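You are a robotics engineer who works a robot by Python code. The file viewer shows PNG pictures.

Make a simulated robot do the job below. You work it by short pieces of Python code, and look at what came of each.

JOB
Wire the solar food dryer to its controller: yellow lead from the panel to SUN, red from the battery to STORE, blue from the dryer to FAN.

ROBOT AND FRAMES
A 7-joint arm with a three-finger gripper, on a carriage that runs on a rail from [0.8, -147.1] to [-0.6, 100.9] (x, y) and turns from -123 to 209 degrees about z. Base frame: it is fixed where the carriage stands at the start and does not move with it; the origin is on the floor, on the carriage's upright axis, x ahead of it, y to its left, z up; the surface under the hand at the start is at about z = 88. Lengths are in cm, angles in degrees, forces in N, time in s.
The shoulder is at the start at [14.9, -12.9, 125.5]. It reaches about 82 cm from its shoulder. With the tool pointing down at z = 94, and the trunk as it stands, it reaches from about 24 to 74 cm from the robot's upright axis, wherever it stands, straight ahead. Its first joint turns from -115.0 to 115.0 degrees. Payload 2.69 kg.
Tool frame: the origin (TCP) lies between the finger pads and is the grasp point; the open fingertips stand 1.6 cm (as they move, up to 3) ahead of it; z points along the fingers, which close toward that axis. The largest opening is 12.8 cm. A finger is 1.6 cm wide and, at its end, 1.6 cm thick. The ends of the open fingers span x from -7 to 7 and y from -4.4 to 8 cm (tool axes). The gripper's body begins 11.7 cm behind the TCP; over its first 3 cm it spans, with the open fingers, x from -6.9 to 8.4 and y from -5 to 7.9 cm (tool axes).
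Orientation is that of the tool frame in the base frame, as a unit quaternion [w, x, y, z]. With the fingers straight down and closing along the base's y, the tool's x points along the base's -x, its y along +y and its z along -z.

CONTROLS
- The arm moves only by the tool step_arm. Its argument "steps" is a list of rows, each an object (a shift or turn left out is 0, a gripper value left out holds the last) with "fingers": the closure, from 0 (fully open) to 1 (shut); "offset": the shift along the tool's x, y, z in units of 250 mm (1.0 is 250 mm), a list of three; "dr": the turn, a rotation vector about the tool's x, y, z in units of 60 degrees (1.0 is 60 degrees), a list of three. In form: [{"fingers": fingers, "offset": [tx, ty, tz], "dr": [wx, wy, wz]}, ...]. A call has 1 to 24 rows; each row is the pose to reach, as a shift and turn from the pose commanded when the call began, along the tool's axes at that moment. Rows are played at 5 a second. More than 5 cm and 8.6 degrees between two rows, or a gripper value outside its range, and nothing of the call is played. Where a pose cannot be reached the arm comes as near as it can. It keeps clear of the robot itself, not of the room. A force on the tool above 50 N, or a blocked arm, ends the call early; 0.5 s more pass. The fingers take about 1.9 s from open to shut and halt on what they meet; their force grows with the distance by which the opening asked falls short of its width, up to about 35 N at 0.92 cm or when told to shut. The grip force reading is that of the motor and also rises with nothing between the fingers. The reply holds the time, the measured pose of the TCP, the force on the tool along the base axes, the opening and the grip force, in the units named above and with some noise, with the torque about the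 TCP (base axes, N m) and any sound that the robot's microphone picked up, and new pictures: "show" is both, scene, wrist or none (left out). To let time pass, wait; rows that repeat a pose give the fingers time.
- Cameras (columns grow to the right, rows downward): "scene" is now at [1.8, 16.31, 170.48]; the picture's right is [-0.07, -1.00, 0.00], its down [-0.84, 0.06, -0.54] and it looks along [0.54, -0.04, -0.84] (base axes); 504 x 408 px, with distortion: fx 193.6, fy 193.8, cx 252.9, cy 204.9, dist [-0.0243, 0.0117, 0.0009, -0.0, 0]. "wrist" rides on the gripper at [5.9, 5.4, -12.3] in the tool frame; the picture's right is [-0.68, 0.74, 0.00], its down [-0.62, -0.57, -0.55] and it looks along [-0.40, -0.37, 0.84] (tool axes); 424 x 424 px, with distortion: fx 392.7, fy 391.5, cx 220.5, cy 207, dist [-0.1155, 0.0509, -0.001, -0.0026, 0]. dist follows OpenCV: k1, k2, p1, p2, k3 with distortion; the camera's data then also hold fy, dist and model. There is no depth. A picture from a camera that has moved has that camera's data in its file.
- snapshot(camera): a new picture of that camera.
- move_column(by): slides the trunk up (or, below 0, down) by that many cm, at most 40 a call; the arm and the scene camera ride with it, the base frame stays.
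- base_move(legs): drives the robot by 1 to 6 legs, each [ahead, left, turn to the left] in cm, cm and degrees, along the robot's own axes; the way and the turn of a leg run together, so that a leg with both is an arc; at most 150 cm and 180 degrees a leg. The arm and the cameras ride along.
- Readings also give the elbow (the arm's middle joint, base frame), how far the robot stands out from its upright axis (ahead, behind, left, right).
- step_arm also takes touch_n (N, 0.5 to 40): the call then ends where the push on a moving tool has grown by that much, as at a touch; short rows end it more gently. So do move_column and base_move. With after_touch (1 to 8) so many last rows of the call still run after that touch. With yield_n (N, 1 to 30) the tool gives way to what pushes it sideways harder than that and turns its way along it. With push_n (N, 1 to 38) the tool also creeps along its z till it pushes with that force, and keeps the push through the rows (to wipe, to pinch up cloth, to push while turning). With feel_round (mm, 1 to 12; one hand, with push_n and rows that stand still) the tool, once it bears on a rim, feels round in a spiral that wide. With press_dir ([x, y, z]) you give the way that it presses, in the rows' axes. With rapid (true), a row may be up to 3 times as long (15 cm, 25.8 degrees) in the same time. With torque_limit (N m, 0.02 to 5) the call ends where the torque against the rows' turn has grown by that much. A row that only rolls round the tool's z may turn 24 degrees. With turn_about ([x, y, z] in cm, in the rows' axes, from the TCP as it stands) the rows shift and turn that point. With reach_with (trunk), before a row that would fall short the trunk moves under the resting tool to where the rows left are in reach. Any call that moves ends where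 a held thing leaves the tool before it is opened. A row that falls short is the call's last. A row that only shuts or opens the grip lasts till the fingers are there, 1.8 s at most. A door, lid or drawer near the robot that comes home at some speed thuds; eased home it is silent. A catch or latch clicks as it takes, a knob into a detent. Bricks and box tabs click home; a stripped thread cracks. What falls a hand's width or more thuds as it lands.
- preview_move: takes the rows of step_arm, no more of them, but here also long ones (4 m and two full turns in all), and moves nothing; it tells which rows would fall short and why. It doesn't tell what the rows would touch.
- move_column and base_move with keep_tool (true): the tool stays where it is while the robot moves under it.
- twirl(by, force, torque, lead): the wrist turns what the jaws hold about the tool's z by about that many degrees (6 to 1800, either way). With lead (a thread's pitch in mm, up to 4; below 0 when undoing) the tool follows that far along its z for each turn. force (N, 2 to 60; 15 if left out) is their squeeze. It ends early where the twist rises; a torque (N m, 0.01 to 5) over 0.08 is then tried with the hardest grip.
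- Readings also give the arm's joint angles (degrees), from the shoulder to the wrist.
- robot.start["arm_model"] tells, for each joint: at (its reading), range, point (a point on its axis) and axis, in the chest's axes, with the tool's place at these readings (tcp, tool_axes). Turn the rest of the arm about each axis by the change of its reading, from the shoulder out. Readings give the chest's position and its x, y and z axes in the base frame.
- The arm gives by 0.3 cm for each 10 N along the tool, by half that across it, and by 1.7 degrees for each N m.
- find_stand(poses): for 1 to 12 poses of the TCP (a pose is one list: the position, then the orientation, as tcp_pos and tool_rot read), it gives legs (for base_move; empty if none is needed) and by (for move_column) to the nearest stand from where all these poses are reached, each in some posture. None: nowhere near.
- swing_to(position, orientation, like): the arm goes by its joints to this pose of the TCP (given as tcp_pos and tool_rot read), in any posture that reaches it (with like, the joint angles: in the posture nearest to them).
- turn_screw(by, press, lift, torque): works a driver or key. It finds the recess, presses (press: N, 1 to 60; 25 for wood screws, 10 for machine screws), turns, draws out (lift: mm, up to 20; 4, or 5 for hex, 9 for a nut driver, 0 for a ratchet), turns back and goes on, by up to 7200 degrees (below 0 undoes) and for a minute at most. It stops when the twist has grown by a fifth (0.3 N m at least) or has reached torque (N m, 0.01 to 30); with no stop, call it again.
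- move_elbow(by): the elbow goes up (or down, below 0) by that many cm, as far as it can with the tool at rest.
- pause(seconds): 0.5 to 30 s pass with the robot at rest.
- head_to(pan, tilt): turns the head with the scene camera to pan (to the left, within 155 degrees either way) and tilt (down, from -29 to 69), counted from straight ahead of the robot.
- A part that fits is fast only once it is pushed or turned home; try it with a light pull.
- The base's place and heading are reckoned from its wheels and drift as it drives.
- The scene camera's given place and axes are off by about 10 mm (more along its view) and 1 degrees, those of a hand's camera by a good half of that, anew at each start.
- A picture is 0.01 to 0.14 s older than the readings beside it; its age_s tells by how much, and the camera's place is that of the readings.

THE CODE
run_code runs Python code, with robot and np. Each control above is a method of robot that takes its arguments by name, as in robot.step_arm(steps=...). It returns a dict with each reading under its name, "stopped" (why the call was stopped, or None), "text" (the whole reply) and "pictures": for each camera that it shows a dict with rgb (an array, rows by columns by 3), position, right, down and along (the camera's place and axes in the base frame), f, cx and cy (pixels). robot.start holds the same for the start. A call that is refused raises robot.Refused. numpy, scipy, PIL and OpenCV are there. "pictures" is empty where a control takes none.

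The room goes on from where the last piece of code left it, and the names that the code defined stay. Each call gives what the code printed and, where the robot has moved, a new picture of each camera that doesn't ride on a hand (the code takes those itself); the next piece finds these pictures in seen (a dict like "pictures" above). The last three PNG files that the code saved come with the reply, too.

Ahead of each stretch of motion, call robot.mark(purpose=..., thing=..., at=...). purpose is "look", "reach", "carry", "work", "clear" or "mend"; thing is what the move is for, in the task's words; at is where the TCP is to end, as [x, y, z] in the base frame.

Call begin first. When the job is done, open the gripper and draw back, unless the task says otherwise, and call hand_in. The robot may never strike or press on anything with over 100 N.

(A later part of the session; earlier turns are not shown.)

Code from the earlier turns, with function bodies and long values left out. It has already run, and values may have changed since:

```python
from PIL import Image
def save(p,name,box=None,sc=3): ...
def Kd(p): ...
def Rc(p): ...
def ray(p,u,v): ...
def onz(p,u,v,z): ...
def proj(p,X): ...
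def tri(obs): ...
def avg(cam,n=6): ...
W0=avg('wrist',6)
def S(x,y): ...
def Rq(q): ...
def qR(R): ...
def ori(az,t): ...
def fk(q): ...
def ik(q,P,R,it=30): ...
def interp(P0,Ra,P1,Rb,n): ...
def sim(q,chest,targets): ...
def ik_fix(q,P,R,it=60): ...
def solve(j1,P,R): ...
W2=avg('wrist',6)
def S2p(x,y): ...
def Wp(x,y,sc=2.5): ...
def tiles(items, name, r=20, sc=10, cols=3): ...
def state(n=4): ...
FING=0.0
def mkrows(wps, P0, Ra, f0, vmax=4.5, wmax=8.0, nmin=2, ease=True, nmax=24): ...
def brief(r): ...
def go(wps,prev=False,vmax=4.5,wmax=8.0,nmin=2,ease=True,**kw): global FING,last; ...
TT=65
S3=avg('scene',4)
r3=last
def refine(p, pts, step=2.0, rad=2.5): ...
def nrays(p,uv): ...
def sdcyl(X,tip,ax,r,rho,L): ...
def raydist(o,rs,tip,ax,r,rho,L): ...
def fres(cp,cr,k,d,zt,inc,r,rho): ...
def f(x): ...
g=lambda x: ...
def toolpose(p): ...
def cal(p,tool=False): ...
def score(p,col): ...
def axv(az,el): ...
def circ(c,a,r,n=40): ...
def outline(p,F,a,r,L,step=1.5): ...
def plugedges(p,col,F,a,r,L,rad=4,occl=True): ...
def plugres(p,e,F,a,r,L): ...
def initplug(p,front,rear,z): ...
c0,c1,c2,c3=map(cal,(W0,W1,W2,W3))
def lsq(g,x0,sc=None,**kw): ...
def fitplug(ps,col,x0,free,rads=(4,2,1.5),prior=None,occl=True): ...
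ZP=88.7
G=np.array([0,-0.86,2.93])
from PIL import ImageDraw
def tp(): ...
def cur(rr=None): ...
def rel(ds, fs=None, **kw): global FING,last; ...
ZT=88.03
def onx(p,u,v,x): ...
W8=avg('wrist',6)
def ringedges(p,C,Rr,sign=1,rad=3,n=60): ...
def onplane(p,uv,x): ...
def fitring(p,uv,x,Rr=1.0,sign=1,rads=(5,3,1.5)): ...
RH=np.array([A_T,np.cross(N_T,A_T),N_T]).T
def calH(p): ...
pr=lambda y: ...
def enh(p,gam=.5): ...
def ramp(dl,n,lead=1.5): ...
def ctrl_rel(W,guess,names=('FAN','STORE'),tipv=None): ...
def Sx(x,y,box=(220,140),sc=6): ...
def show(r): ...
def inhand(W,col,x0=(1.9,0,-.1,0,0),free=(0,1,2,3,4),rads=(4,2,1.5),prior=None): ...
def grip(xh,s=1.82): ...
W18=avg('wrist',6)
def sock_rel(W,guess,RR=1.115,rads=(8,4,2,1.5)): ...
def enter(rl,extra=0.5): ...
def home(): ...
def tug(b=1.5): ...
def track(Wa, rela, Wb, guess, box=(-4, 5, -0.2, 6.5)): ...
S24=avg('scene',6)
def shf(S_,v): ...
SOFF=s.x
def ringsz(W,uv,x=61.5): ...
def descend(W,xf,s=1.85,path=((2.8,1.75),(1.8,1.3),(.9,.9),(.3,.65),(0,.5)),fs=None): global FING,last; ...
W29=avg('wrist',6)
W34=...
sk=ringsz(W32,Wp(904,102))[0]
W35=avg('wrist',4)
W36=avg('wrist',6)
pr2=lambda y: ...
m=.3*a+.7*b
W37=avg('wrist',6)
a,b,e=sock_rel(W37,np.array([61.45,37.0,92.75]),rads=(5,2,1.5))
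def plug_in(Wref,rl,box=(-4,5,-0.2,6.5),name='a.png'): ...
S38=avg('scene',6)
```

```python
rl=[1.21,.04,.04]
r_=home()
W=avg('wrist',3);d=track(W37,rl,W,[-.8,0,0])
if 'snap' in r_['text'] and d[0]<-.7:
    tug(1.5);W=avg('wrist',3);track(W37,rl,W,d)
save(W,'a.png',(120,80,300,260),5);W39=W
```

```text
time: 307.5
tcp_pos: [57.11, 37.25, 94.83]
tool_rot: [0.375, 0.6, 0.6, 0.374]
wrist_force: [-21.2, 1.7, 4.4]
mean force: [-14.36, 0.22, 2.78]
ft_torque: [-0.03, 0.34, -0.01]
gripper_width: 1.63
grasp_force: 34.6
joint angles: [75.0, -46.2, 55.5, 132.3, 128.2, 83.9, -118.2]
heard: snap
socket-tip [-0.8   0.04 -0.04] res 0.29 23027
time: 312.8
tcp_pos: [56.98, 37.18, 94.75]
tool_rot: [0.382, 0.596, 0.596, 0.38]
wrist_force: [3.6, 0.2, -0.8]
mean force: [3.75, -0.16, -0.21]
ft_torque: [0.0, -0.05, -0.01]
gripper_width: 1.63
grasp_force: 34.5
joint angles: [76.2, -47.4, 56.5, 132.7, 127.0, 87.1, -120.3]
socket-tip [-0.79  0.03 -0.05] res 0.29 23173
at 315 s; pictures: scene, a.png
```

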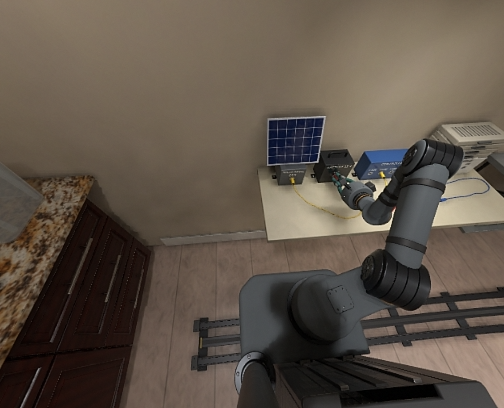

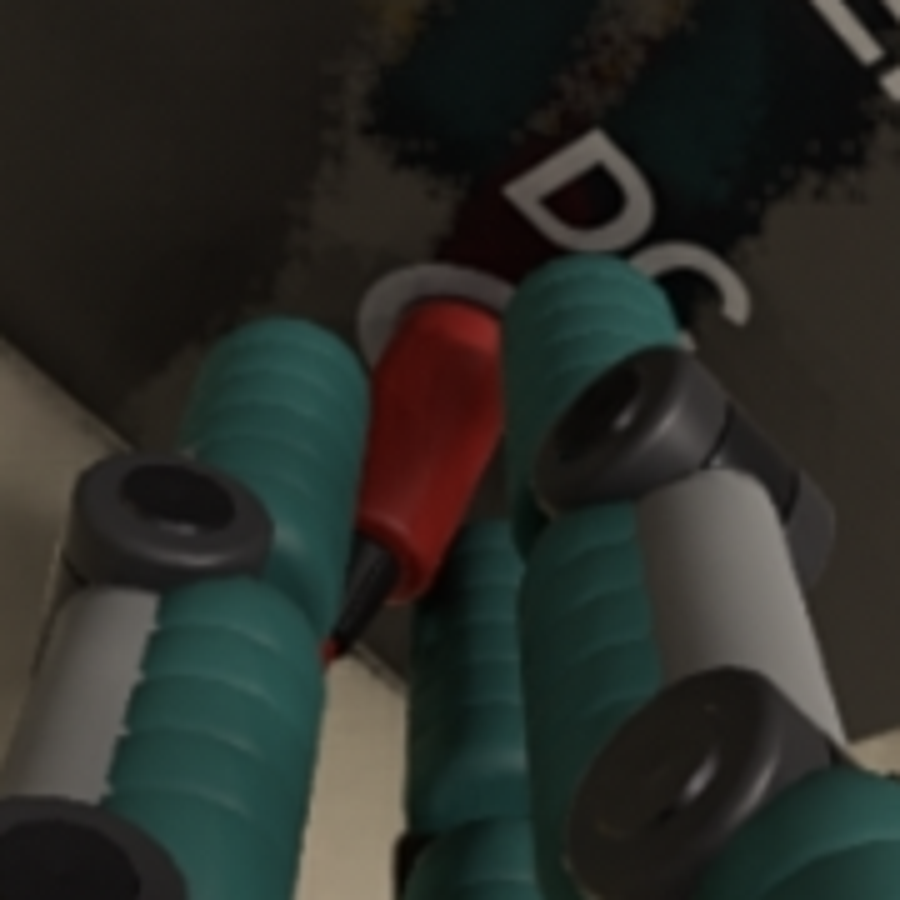

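```python
xb1,E1=fitplug([c0],'b',initplug(c0,Wp(601,142,2),Wp(575,169,2),ZP),[0,1,3],rads=(3,2,1.5))
xb2,E2=fitplug([c0],'b',initplug(c0,Wp(524,75,2),Wp(499,105,2),ZP),[0,1,3],rads=(3,2,1.5))
print('dryer corners',onz(c0,*Wp(640,232,2),ZT),onz(c0,*Wp(418,408,2),ZT),'table',onz(c0,*Wp(136,238,2),ZT),onz(c0,*Wp(418,474,2),ZT))
print('socket',onx(c0,*Wp(473,388,2),61.6),onx(c0,*Wp(473,388,2),61.9))
print('cable',[onz(c0,*Wp(*u,2),88.25).round(1).tolist() for u in [(540,210),(500,260),(440,335),(360,393),(310,345),(355,272),(410,203),(470,140)]])
save(W0,'a.png',(195,130,345,270),7)
save(W2,'b.png',(20,320,150,424),8)
save(S24,'c.png',(350,150,440,220),12)
```

```text
fit [53.7  -9.51 88.7 ] az,el [98.35  0.  ] r,L [0.68 2.82] n [36] mad 0.20
fit [ 45.83 -10.73  88.7 ] az,el [98.59  0.  ] r,L [0.68 2.82] n [39] mad 0.17
dryer corners [ 62.12 -11.48  88.03] [ 62.23 -36.98  88.03] table [ 33.98 -42.5   88.03] [ 67.91 -42.38  88.03]
socket [ 61.6  -29.86  93.1 ] [ 61.9  -30.09  92.49]
cable [[55.0, -16.5, 88.2], [56.1, -21.7, 88.2], [57.9, -30.2, 88.2], [57.3, -39.7, 88.2], [50.7, -39.3, 88.2], [48.6, -31.3, 88.2], [47.4, -23.8, 88.2], [46.9, -16.9, 88.2]]
at 315 s; pictures: a.png, b.png, c.png
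```

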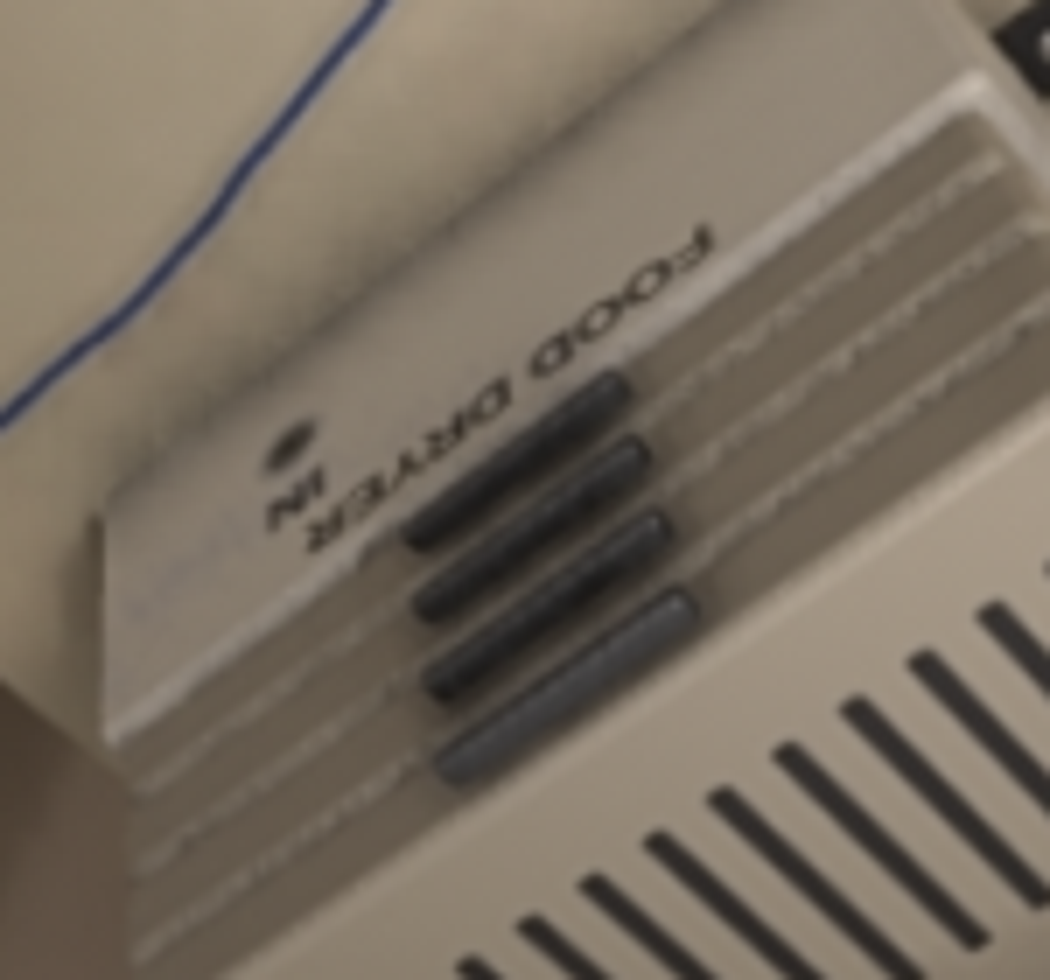

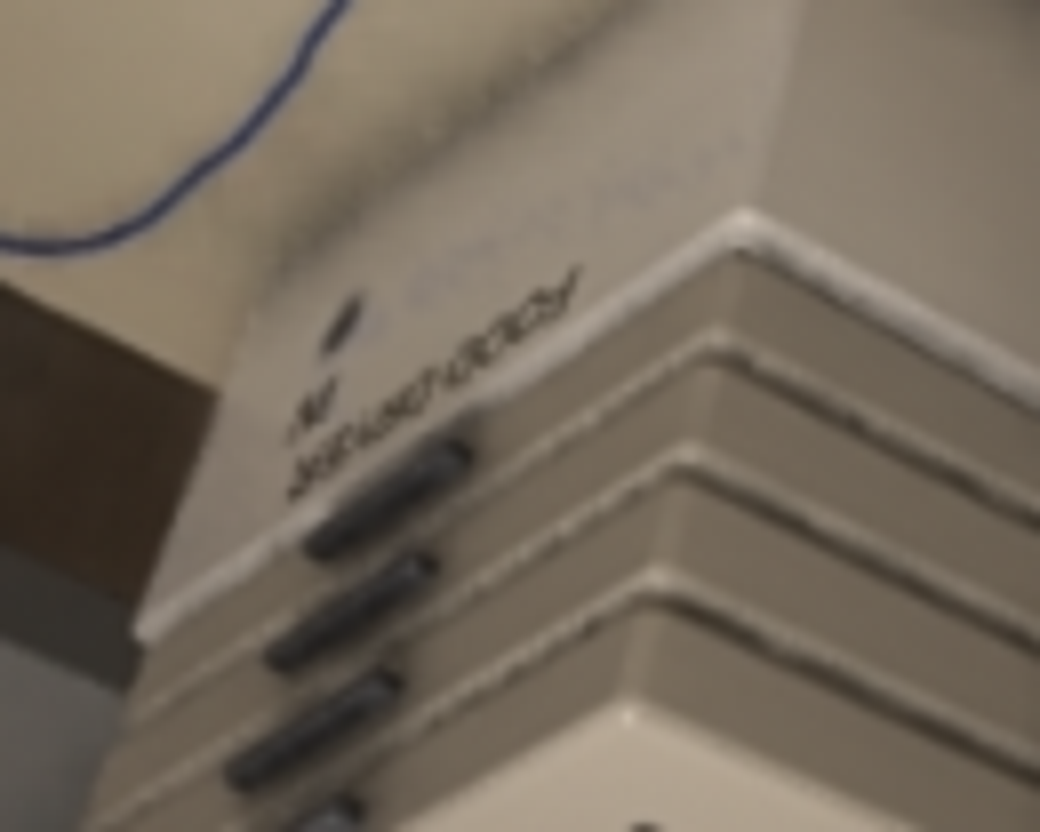

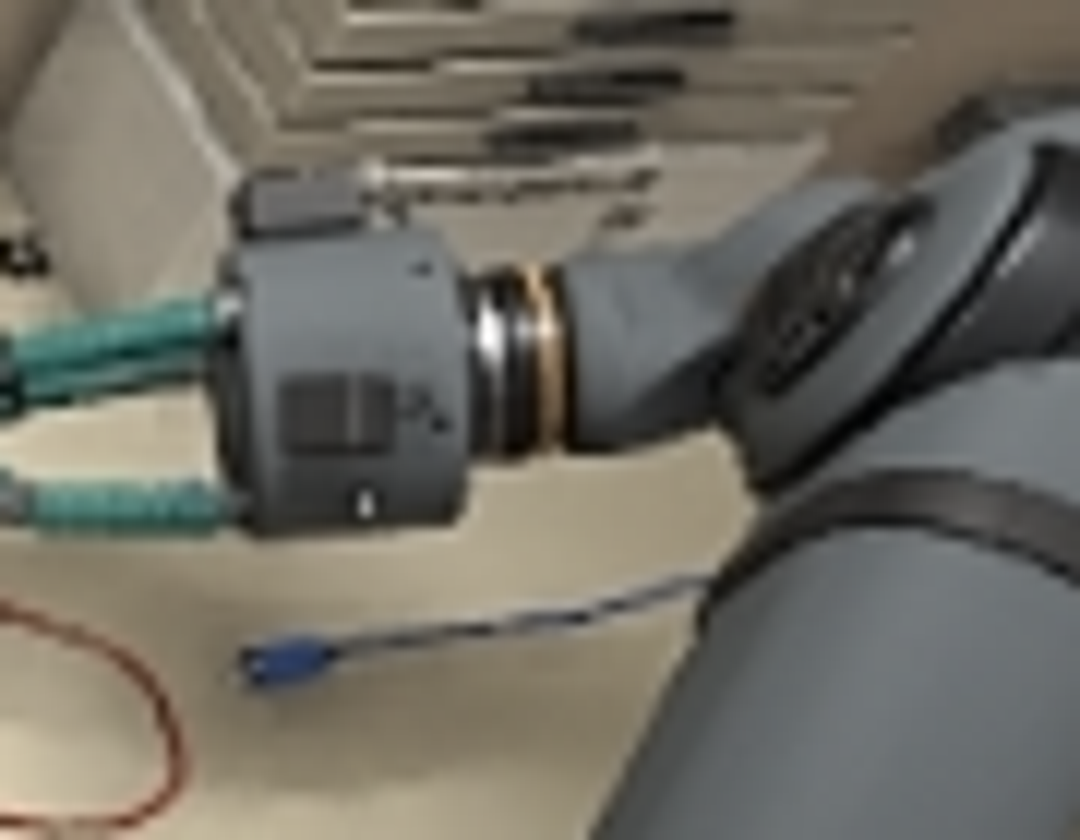

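```python
a0=lambda x,y:(195+(x+.5)/7-.5,130+(y+.5)/7-.5);a2=lambda x,y:(20+(x+.5)/8-.5,320+(y+.5)/8-.5)
for n,u,v in [('h1',(612,385),(452,452)),('h1b',(418,540),(315,548)),('h2',(632,450),(420,565)),('h3',(657,525),(385,683)),('corner',(975,80),(745,215)),('sock',(290,447),(342,326))]:
    print(n,tri([(c0,*a0(*u)),(c2,*a2(*v))]))
def overlay(S_,q,chest,box,sc,name):
    s_=shf(S_,SOFF);p,R,pts,axs=fk(q);pts=pts+chest;p=p+chest
    im=Image.fromarray(S_['rgb']).crop(box);im=im.resize((im.width*sc,im.height*sc),Image.BICUBIC);d=ImageDraw.Draw(im)
    f=lambda X:tuple((proj(s_,X)[0]+.5-box[:2])*sc)
    w=pts[5]
    for k in range(-10,11,2):
        x,y=f(w+axs[5]*k);d.ellipse([x-3,y-3,x+3,y+3],fill='red' if k>0 else 'cyan')
    d.line([f(p),f(w),f(pts[4])],fill='yellow')
    for zz in (-11.7,-19): d.line([f(p+R@np.array([5*np.cos(t),5*np.sin(t),zz])) for t in np.linspace(0,6.29,30)],fill='lime')
    im.save(name);print(w,axs[5])
overlay(S24,[72.4,-28.2,70.8,64.4,18.2,109.0,-85.6],np.array([-.25,31.29,117.62]),(350,145,470,225),9,'a.png')
overlay(S3,r3['joint angles'],np.array(r3['chest position']),(270,125,390,215),9,'b.png')
for yb in (-3,):
  for az in (98,88,83,78):
    Ry=ori(az,TT);pinb=xb1[:3]-1.85*axv(xb1[3],0);ch=np.array([0,yb,117.5])
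    q=sim([72.4,-28.2,70.8,64.4,18.2,109.0,-85.6],ch,[(pinb-Ry@G,Ry)]);p,R,pts,axs=fk(q)
    print(az,'j6 axis',axs[5],'box',p+ch+R@np.array([-6.9,5,-11.7]),p+ch+R@np.array([-6.9,5,-16]))
```

```text
h1 (array([ 61.39, -21.18, 100.46]), [array([0.1, 0.1]), array([-0.1, -0.1])])
h1b (array([ 61.44, -26.59, 100.63]), [array([-0.2, -0.2]), array([0.1, 0.1])])
h2 (array([ 61.4 , -21.13, 103.17]), [array([0.3, 0.3]), array([-0.2, -0.3])])
h3 (array([ 61.44, -21.09, 105.88]), [array([0.1, 0.1]), array([-0.1, -0.1])])
corner (array([ 61.74, -11.68,  98.72]), [array([0.1, 0.1]), array([-0.1, -0.1])])
sock (array([ 61.56, -29.86,  93.08]), [array([0.1, 0.1]), array([-0.1, -0.1])])
[ 44.33 -16.58 109.69] [ 0.96  0.21 -0.16]
[ 50.11  34.24 109.39] [ 0.77  0.57 -0.29]
[ 54.28 -13.61  90.72] [ 55. -27.  87.  45.   7. 119. -93.] err 0.01 elbow [ 40. -29. 116.] wr [ 58. -39. 103.]
98 j6 axis [ 0.8   0.55 -0.26] box [ 62.3  -21.06 100.19] [ 62.84 -24.92 102.01]
[ 53.88 -13.63  90.72] [ 63. -34.  80.  64.  23. 102. -89.] err 0.00 elbow [ 38. -31. 119.] wr [ 53. -39. 103.]
88 j6 axis [ 0.88  0.43 -0.2 ] box [ 60.48 -22.36 100.19] [ 60.34 -26.25 102.01]
[ 53.69 -13.62  90.72] [ 66. -37.  77.  72.  30.  95. -89.] err 0.00 elbow [ 37. -31. 121.] wr [ 51. -39. 103.]
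83 j6 axis [ 0.92  0.35 -0.2 ] box [ 59.5  -22.88 100.19] [ 59.02 -26.75 102.01]
[ 53.49 -13.58  90.72] [ 69. -40.  74.  79.  37.  89. -90.] err 0.01 elbow [ 36. -32. 122.] wr [ 48. -38. 103.]
78 j6 axis [ 0.94  0.26 -0.22] box [ 58.47 -23.32 100.19] [ 57.66 -27.13 102.01]
at 315 s; pictures: a.png, b.png
```

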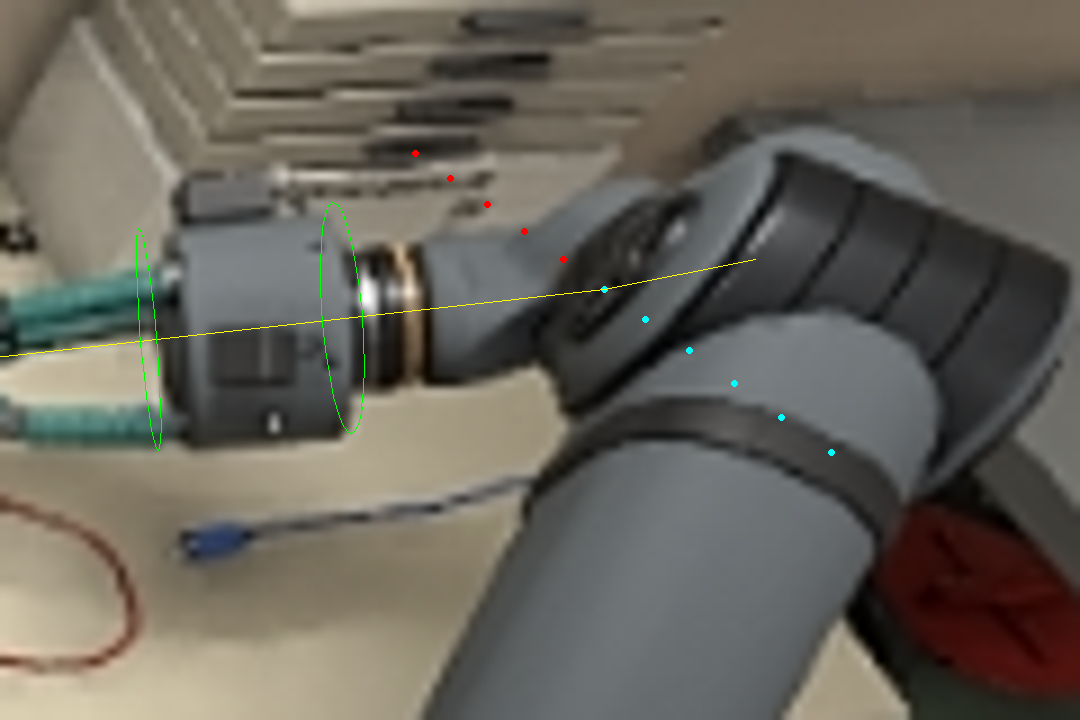

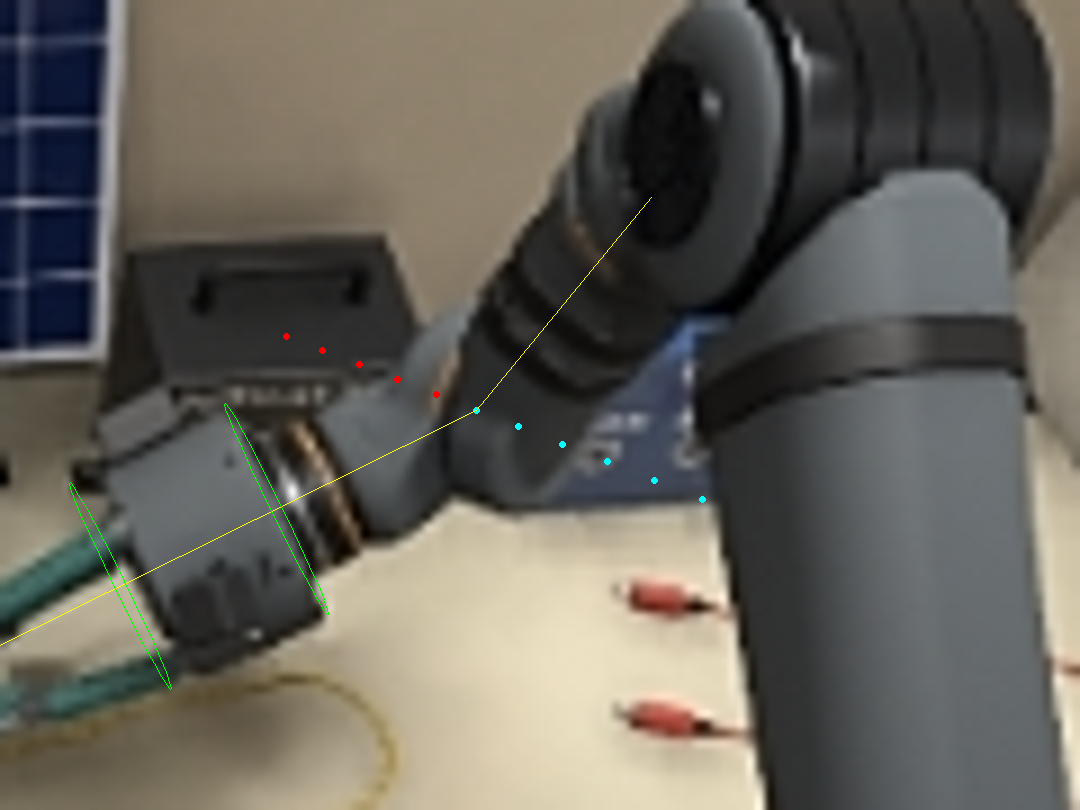

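```python
az=82;Ry=ori(az,TT);h=axv(np.radians(az),0)
pinb=xb1[:3]-1.85*axv(xb1[3],0)
hov=pinb-4*h+[0,0,2.3]-Ry@G
pre=hov+[-3,-1.5,4.8]
Pn,Rn=cur()
wp=[(Pn+[0.2,0,0],Rn,0.8),(Pn+[-2.5,0,2.5],Rn,.77),(pre+[-.3,60,0],Ry,.76)]
print(wp[-1][0]);
rows=mkrows(wp,Pn,Rn,FING);t=robot.preview_move(steps=rows)['text'];print(t)
if t.startswith('every'):
    robot.mark(purpose='clear',thing='red lead in the battery',at=[float(v) for v in wp[-1][0]])
    go(wp)
    W40=avg('wrist',3)
    robot.mark(purpose='reach',thing='blue lead, far plug',at=[float(v) for v in pinb-Ry@G])
    last=robot.base_move(legs=[[0.9,-60,0]]);print(last['text'])
    W41=avg('wrist',4);S41=avg('scene',6)
    save(W41,'b.png',None,2)
    save(S41,'c.png',(110,120,390,270),5)
```

```text
[49.79 40.93 97.82]
every row is in reach
time: 322.3
tcp_pos: [49.67, 41.01, 97.65]
tool_rot: [0.035, 0.057, 0.841, 0.537]
wrist_force: [-0.4, 0.0, 1.1]
ft_torque: [0.03, 0.0, 0.0]
gripper_width: 2.95
grasp_force: 0.0
joint angles: [69.0, -24.8, 75.1, 52.6, 3.9, 124.4, -93.5]
elbow: [31.61, 30.19, 120.94]
joints allow a turn about the tool's z of: [290.0, -80.0]
trunk travel left (down, up): [-78.9, 20.1]
robot x, y, heading: [-0.27, 65.04, -0.6]
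stands out: [55.7, 21.8, 56.9, 233.4]
chest position: [-0.3, 65.23, 117.02]
chest axes: [[1.0, -0.0085, 0.0], [0.0085, 1.0, -0.0001], [0.0, 0.0001, 1.0]]
head pan, tilt: [-4.2, 57.0]
time: 326.0
tcp_pos: [50.24, -18.52, 97.84]
tool_rot: [0.034, 0.053, 0.841, 0.538]
wrist_force: [0.5, 0.3, -0.1]
ft_torque: [-0.01, -0.01, -0.03]
gripper_width: 2.95
grasp_force: 0.1
joint angles: [69.0, -24.9, 75.0, 52.8, 4.1, 124.3, -93.5]
elbow: [32.22, -29.36, 120.89]
trunk travel left (down, up): [-78.7, 20.3]
robot x, y, heading: [0.01, 5.01, 0.2]
stands out: [55.7, 21.9, 116.7, 173.4]
chest position: [0.1, 5.26, 117.08]
chest axes: [[1.0, 0.0017, -0.0004], [-0.0017, 1.0, 0.0004], [0.0004, -0.0004, 1.0]]
head pan, tilt: [-4.2, 57.0]
at 326 s; pictures: scene, b.png, c.png
```

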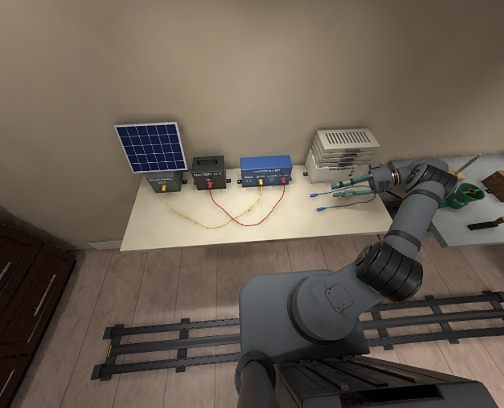

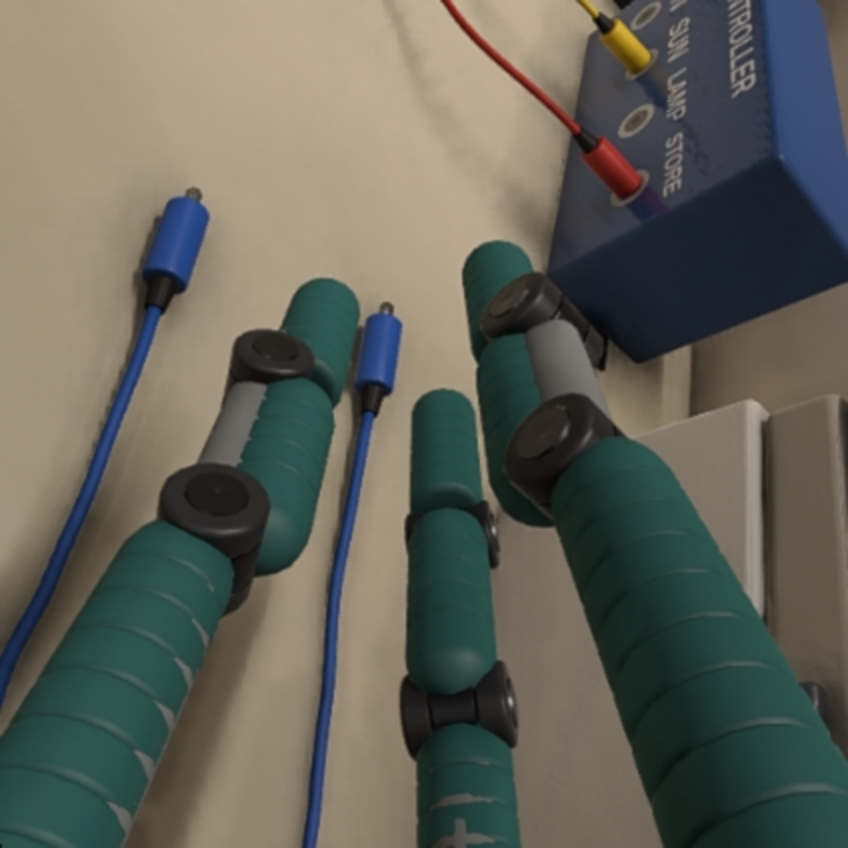

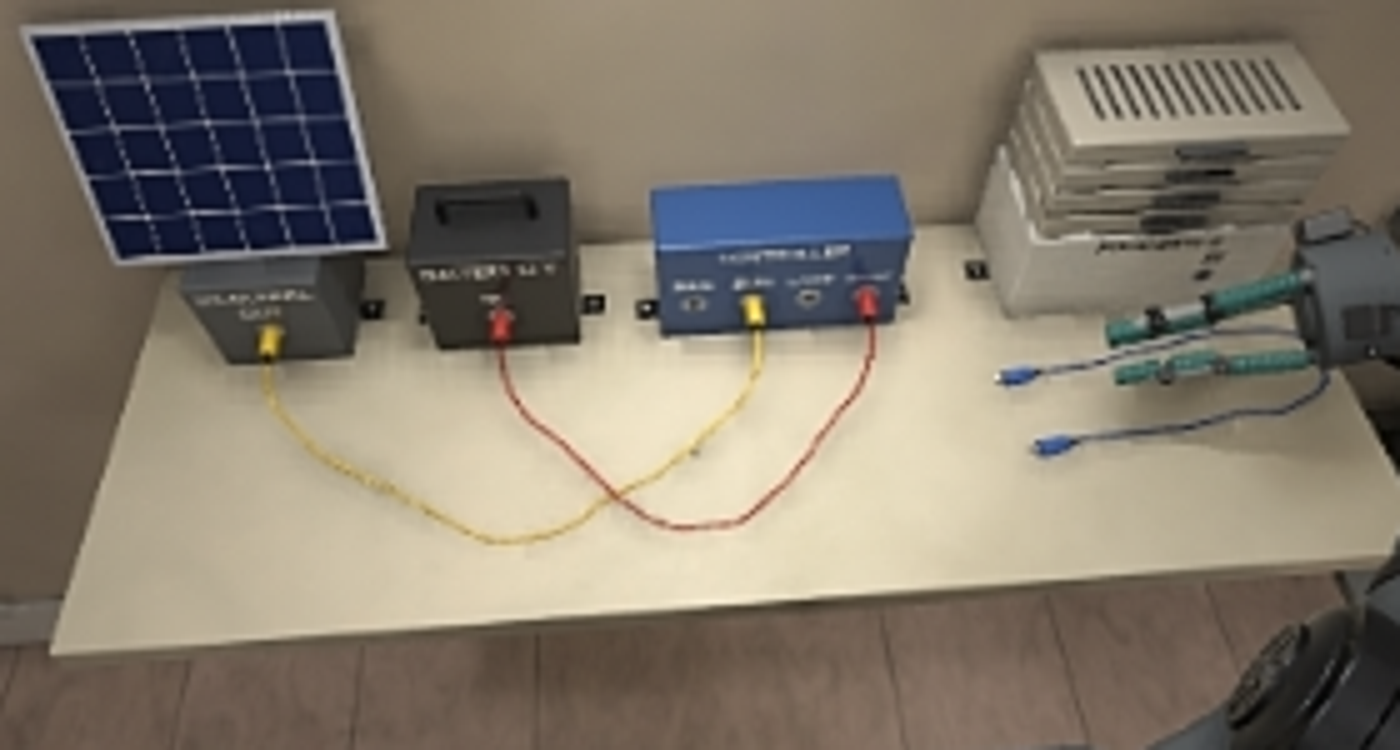

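```python
c41=cal(W41)
xf,Ef=fitplug([c41],'b',initplug(c41,Wp(384,320,2),Wp(374,385,2),ZP),[0,1,3],rads=(4,2,1.5))
xn,En=fitplug([c41],'b',initplug(c41,Wp(190,208,2),Wp(165,278,2),ZP),[0,1,3],rads=(4,2,1.5))
_=fitplug([c41],'b',xf,[0,1,3,5,6],rads=(1.5,));_=fitplug([c41],'b',xn,[0,1,3,5,6],rads=(1.5,))
print('ctrl bottom',onz(c41,*Wp(548,270,2),ZT),onz(c41,*Wp(590,38,2),ZT),'dryer top corner',onz(c41,*Wp(752,402,2),98.6),onz(c41,*Wp(757,610,2),98.6),'handle',onz(c41,*Wp(812,695,2),100.4))
print(onx(c41,*Wp(636,121,2),61.5),onx(c41,*Wp(646,15,2),61.5))
tiles([(c41,Wp(379,352,2),Ef[0]),(c41,Wp(178,243,2),En[0])],'b.png',r=35,sc=8)
```

```text
fit [53.88 -9.35 88.7 ] az,el [99.05  0.  ] r,L [0.68 2.82] n [66] mad 0.17
fit [ 46.02 -10.59  88.7 ] az,el [98.94  0.  ] r,L [0.68 2.82] n [78] mad 0.11
fit [53.87 -9.34 88.7 ] az,el [99.11  0.  ] r,L [0.67 2.84] n [66] mad 0.10
fit [ 46.02 -10.59  88.7 ] az,el [98.97  0.  ] r,L [0.68 2.82] n [78] mad 0.10
ctrl bottom [61.92  0.68 88.03] [61.82 22.73 88.03] dryer top corner [ 62.22 -11.21  98.6 ] [ 62.51 -18.26  98.6 ] handle [ 61.88 -20.97 100.4 ]
[61.5   8.4  92.99] [61.5  19.42 92.93]
at 326 s; pictures: b.png
```

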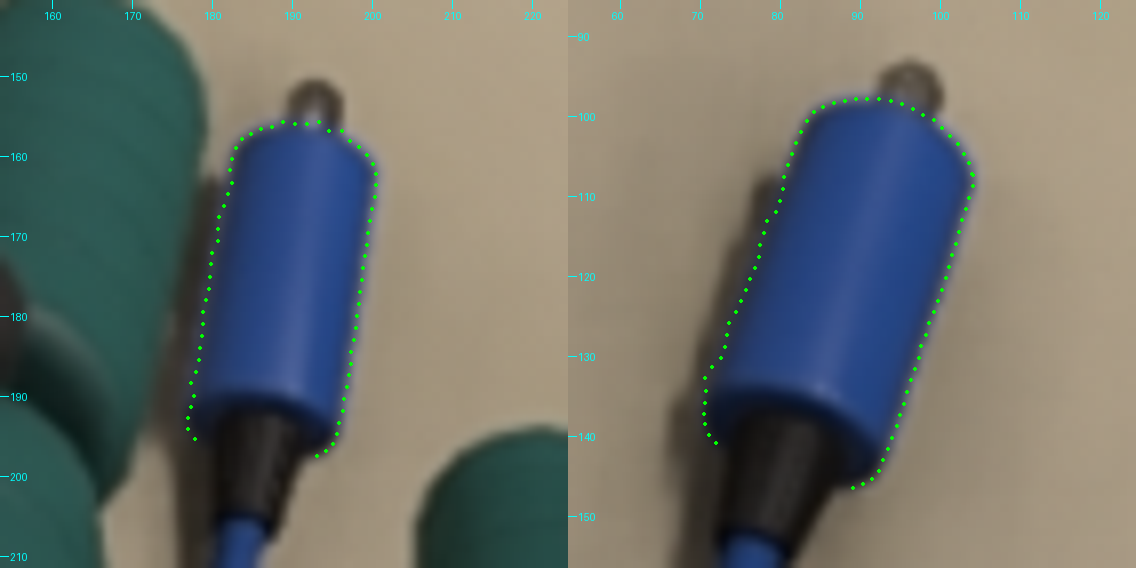

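```python
az=84;Ry=ori(az,TT);h=axv(np.radians(az),0)
pinb=xf[:3]-1.85*axv(xf[3],0)
go([(pinb-3.5*h+[0,0,2.1]-Ry@G,Ry,.76)],vmax=1.6)
W42=avg('wrist',6);c42=cal(W42);S42=avg('scene',4)
xf2,Ef=fitplug([c42],'b',xf,[0,1,3],rads=(8,4,1.5))
_=fitplug([c42],'b',xf2,[0,1,3,5,6],rads=(1.5,))
P,R=toolpose(W42);print(P+R@G)
save(W42,'a.png',None,2);save(S42,'c.png',(300,130,440,230),7)
```

```text
time: 327.5
tcp_pos: [53.55, -16.79, 92.73]
tool_rot: [0.028, 0.046, 0.841, 0.538]
wrist_force: [0.4, 0.1, 0.0]
ft_torque: [0.02, 0.04, 0.03]
gripper_width: 2.99
grasp_force: 0.0
joint angles: [59.8, -17.2, 87.0, 37.7, 3.1, 127.1, -92.5]
elbow: [35.47, -27.45, 115.03]
joints allow a turn about the tool's z of: [290.0, -80.0]
trunk travel left (down, up): [-78.7, 20.3]
robot x, y, heading: [0.01, 4.99, 0.2]
stands out: [59.2, 21.8, 116.7, 173.4]
chest position: [0.06, 5.27, 117.08]
chest axes: [[1.0, 0.0017, 0.0], [-0.0017, 1.0, 0.0], [0.0, 0.0, 1.0]]
head pan, tilt: [-4.2, 57.0]
fit [53.76 -9.51 88.7 ] az,el [98.58  0.  ] r,L [0.68 2.82] n [70] mad 0.14
fit [53.76 -9.5  88.7 ] az,el [98.97  0.  ] r,L [0.67 2.81] n [70] mad 0.09
[ 53.86 -14.76  90.75]
at 327 s; pictures: scene, a.png, c.png
```

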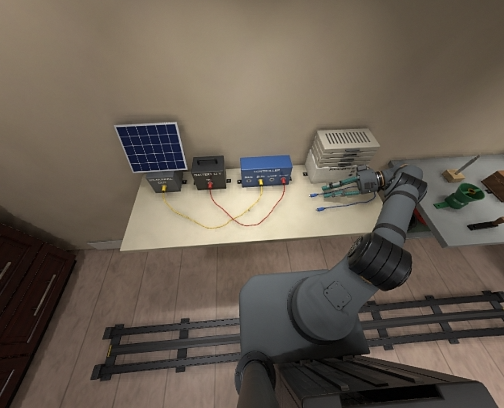

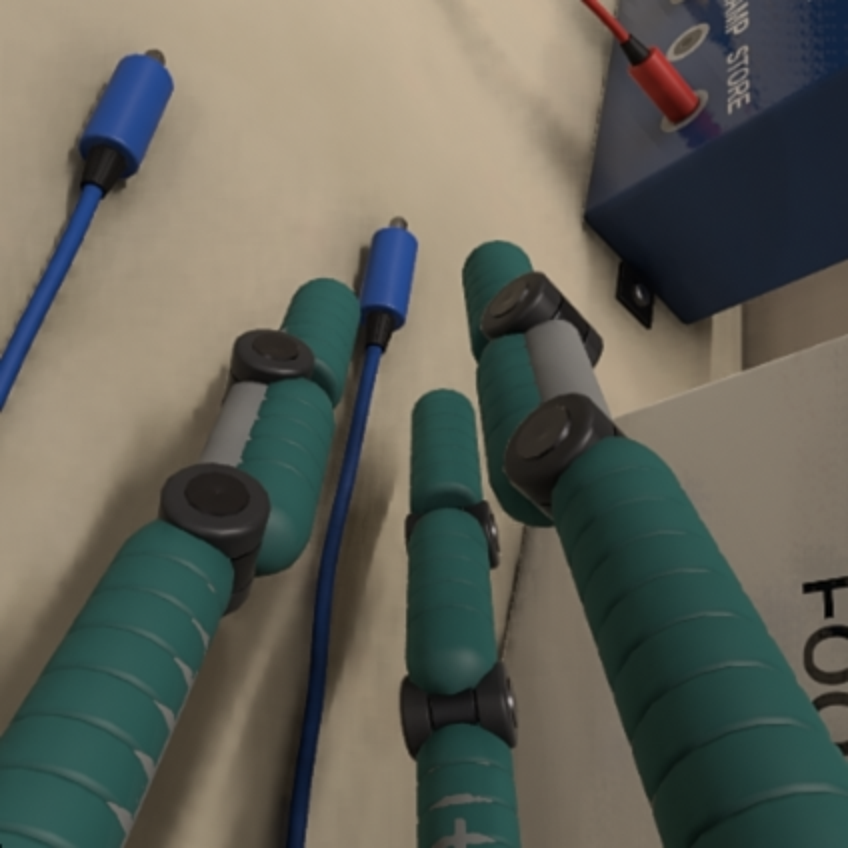

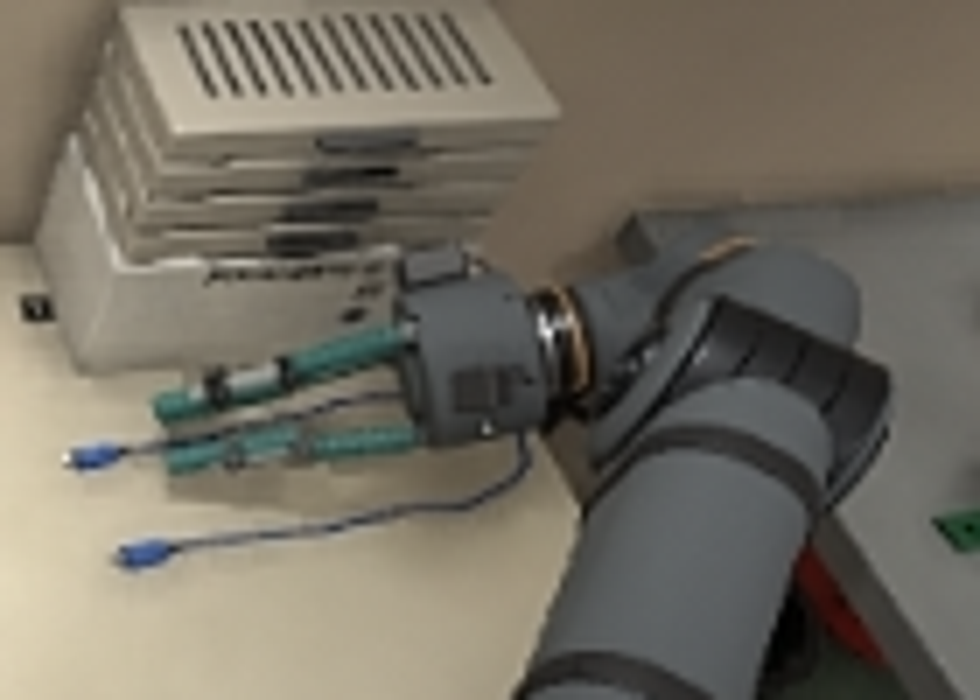

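```python
pinb=xf2[:3]-1.85*axv(xf2[3],0)
descend(W42,[*(pinb+1.85*h),np.radians(84)],path=((2.5,1.75),(1.6,1.35),(.8,.95),(.25,.68),(0,.55)),fs=[.76]*14);FING=.76
W43=avg('wrist',4);P,R=toolpose(W43);print(P+R@G)
xh,Eh=inhand(W43,'b',(1.8,.45,-.28,.26,0),(0,1,3),(6,3,1.5),lambda y:np.zeros(0))
print('pinch at',xh[:3]-1.85*axv(xh[3],0))
save(W43,'a.png',(120,100,300,280),4)
```

```text
time: 330.5
tcp_pos: [53.6, -13.46, 91.17]
tool_rot: [0.027, 0.044, 0.843, 0.535]
wrist_force: [0.1, -0.4, 0.9]
ft_torque: [-0.02, 0.02, -0.01]
gripper_width: 2.99
grasp_force: 0.2
joint angles: [62.3, -23.9, 84.0, 49.9, 12.2, 114.1, -90.2]
stopped in row 10: the force on the tool changed by as much as was asked; the commanded pose now lies on the row's line, as far along as the tool got
[ 53.96 -11.18  88.88]
fit [ 1.81  0.35 -0.28] az,el [14.19  0.  ] r,L [0.68 2.82] n [98] mad 0.13
pinch at [ 0.02 -0.11 -0.28]
at 331 s; pictures: scene, a.png
```

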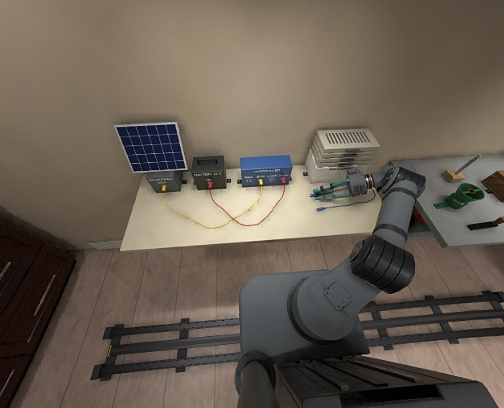

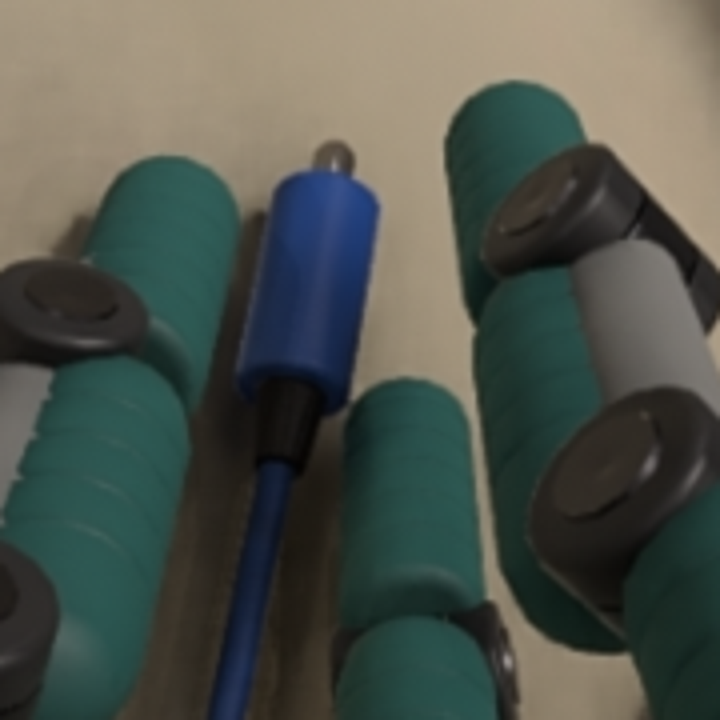

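```python
R=tp()[1]@RH;d=R@np.array([0,-.05,0]);d[2]=0
rel([d+[0,0,z] for z in (-.08,-.16,-.22,-.23,-.23,-.23,-.23)],[.76,.8,.84,.88,.93,1,1])
W44=avg('wrist',4)
xh,Eh=inhand(W44,'b',(1.9,.1,-.05,.06,0),rads=(6,3,1.5),prior=pr2);print('tip',xh[:3]+.9*axv(xh[3],xh[4]))
tiles([(enh(W44),(203,168),Eh[0])],'a.png',r=45,sc=8)
```

```text
time: 342.2
tcp_pos: [53.78, -13.4, 90.75]
tool_rot: [0.028, 0.044, 0.843, 0.535]
wrist_force: [0.2, 0.7, -0.2]
mean force: [0.05, 0.0, -0.16]
ft_torque: [0.04, 0.01, 0.02]
gripper_width: 1.6
grasp_force: 34.3
joint angles: [61.9, -23.4, 84.6, 49.0, 12.0, 114.5, -90.2]
fit [ 1.95  0.19 -0.13] az,el [ 5.66 -0.59] r,L [0.68 2.82] n [50] mad 0.11
tip [ 2.85  0.28 -0.14]
at 345 s; pictures: scene, a.png
```

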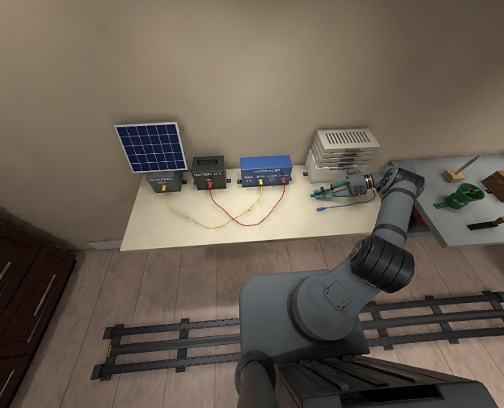

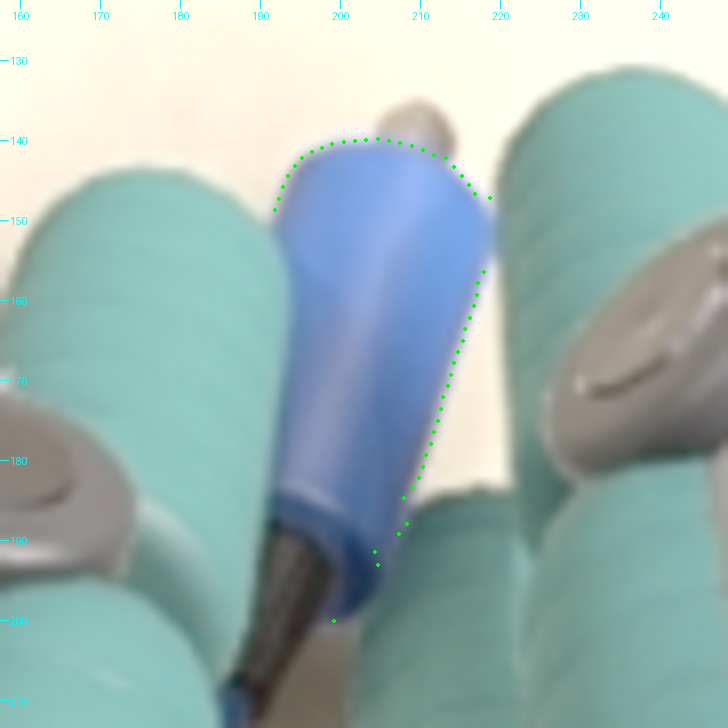

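```python
TIP=G+RH@np.array([2.85,0.28,-0.11])
Ri5=ori(-5,TT)
sk=np.array([61.8,-29.8,92.75])
Pn,Rn=cur()
wp=[(Pn+[-1.2,-1,4],ori(77,TT),1),(np.array([51.5,-22,97.]),ori(38,TT),1),(sk+[-3.5,0,0.1]-Ri5@TIP,Ri5,1)]
rows=mkrows(wp,Pn,Rn,FING,3,7);t=robot.preview_move(steps=rows)['text'];print(len(rows),t)
if t.startswith('every'):
    robot.mark(purpose='carry',thing='blue lead to the dryer',at=[float(v) for v in sk-Ri5@TIP])
    go(wp,vmax=3,wmax=7)
    W45=avg('wrist',6);S45=avg('scene',4)
    save(W45,'a.png',None,2);save(S45,'c.png',(250,130,450,260),6)
    xh,Eh=inhand(W45,'b',(1.9,.1,-.05,.06,0),rads=(6,3,1.5),prior=pr2);print('tip',xh[:3]+.9*axv(xh[3],xh[4]))
    tiles([(W45,(215,140),Eh[0])],'b.png',r=65,sc=6)
```

```text
16 every row is in reach
time: 351.6
tcp_pos: [53.14, -29.49, 95.19]
tool_rot: [0.395, 0.621, 0.571, 0.364]
wrist_force: [0.1, 0.7, -0.2]
ft_torque: [-0.01, 0.03, -0.03]
gripper_width: 1.6
grasp_force: 35.3
joint angles: [84.1, -43.7, 55.9, 131.1, 121.8, 84.0, -118.5]
elbow: [27.12, -27.02, 130.52]
joints allow a turn about the tool's z of: [290.0, -70.0]
trunk travel left (down, up): [-78.7, 20.3]
robot x, y, heading: [0.01, 4.99, 0.2]
stands out: [56.7, 21.8, 116.7, 173.4]
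chest position: [-0.0, 5.09, 117.31]
chest axes: [[1.0, 0.0017, 0.0001], [-0.0017, 1.0, 0.0], [-0.0001, 0.0, 1.0]]
head pan, tilt: [-4.2, 57.0]
fit [ 1.96  0.18 -0.11] az,el [ 5.3  -0.38] r,L [0.68 2.82] n [47] mad 0.10
tip [ 2.85  0.26 -0.12]
at 357 s; pictures: scene, a.png, c.png, b.png
```

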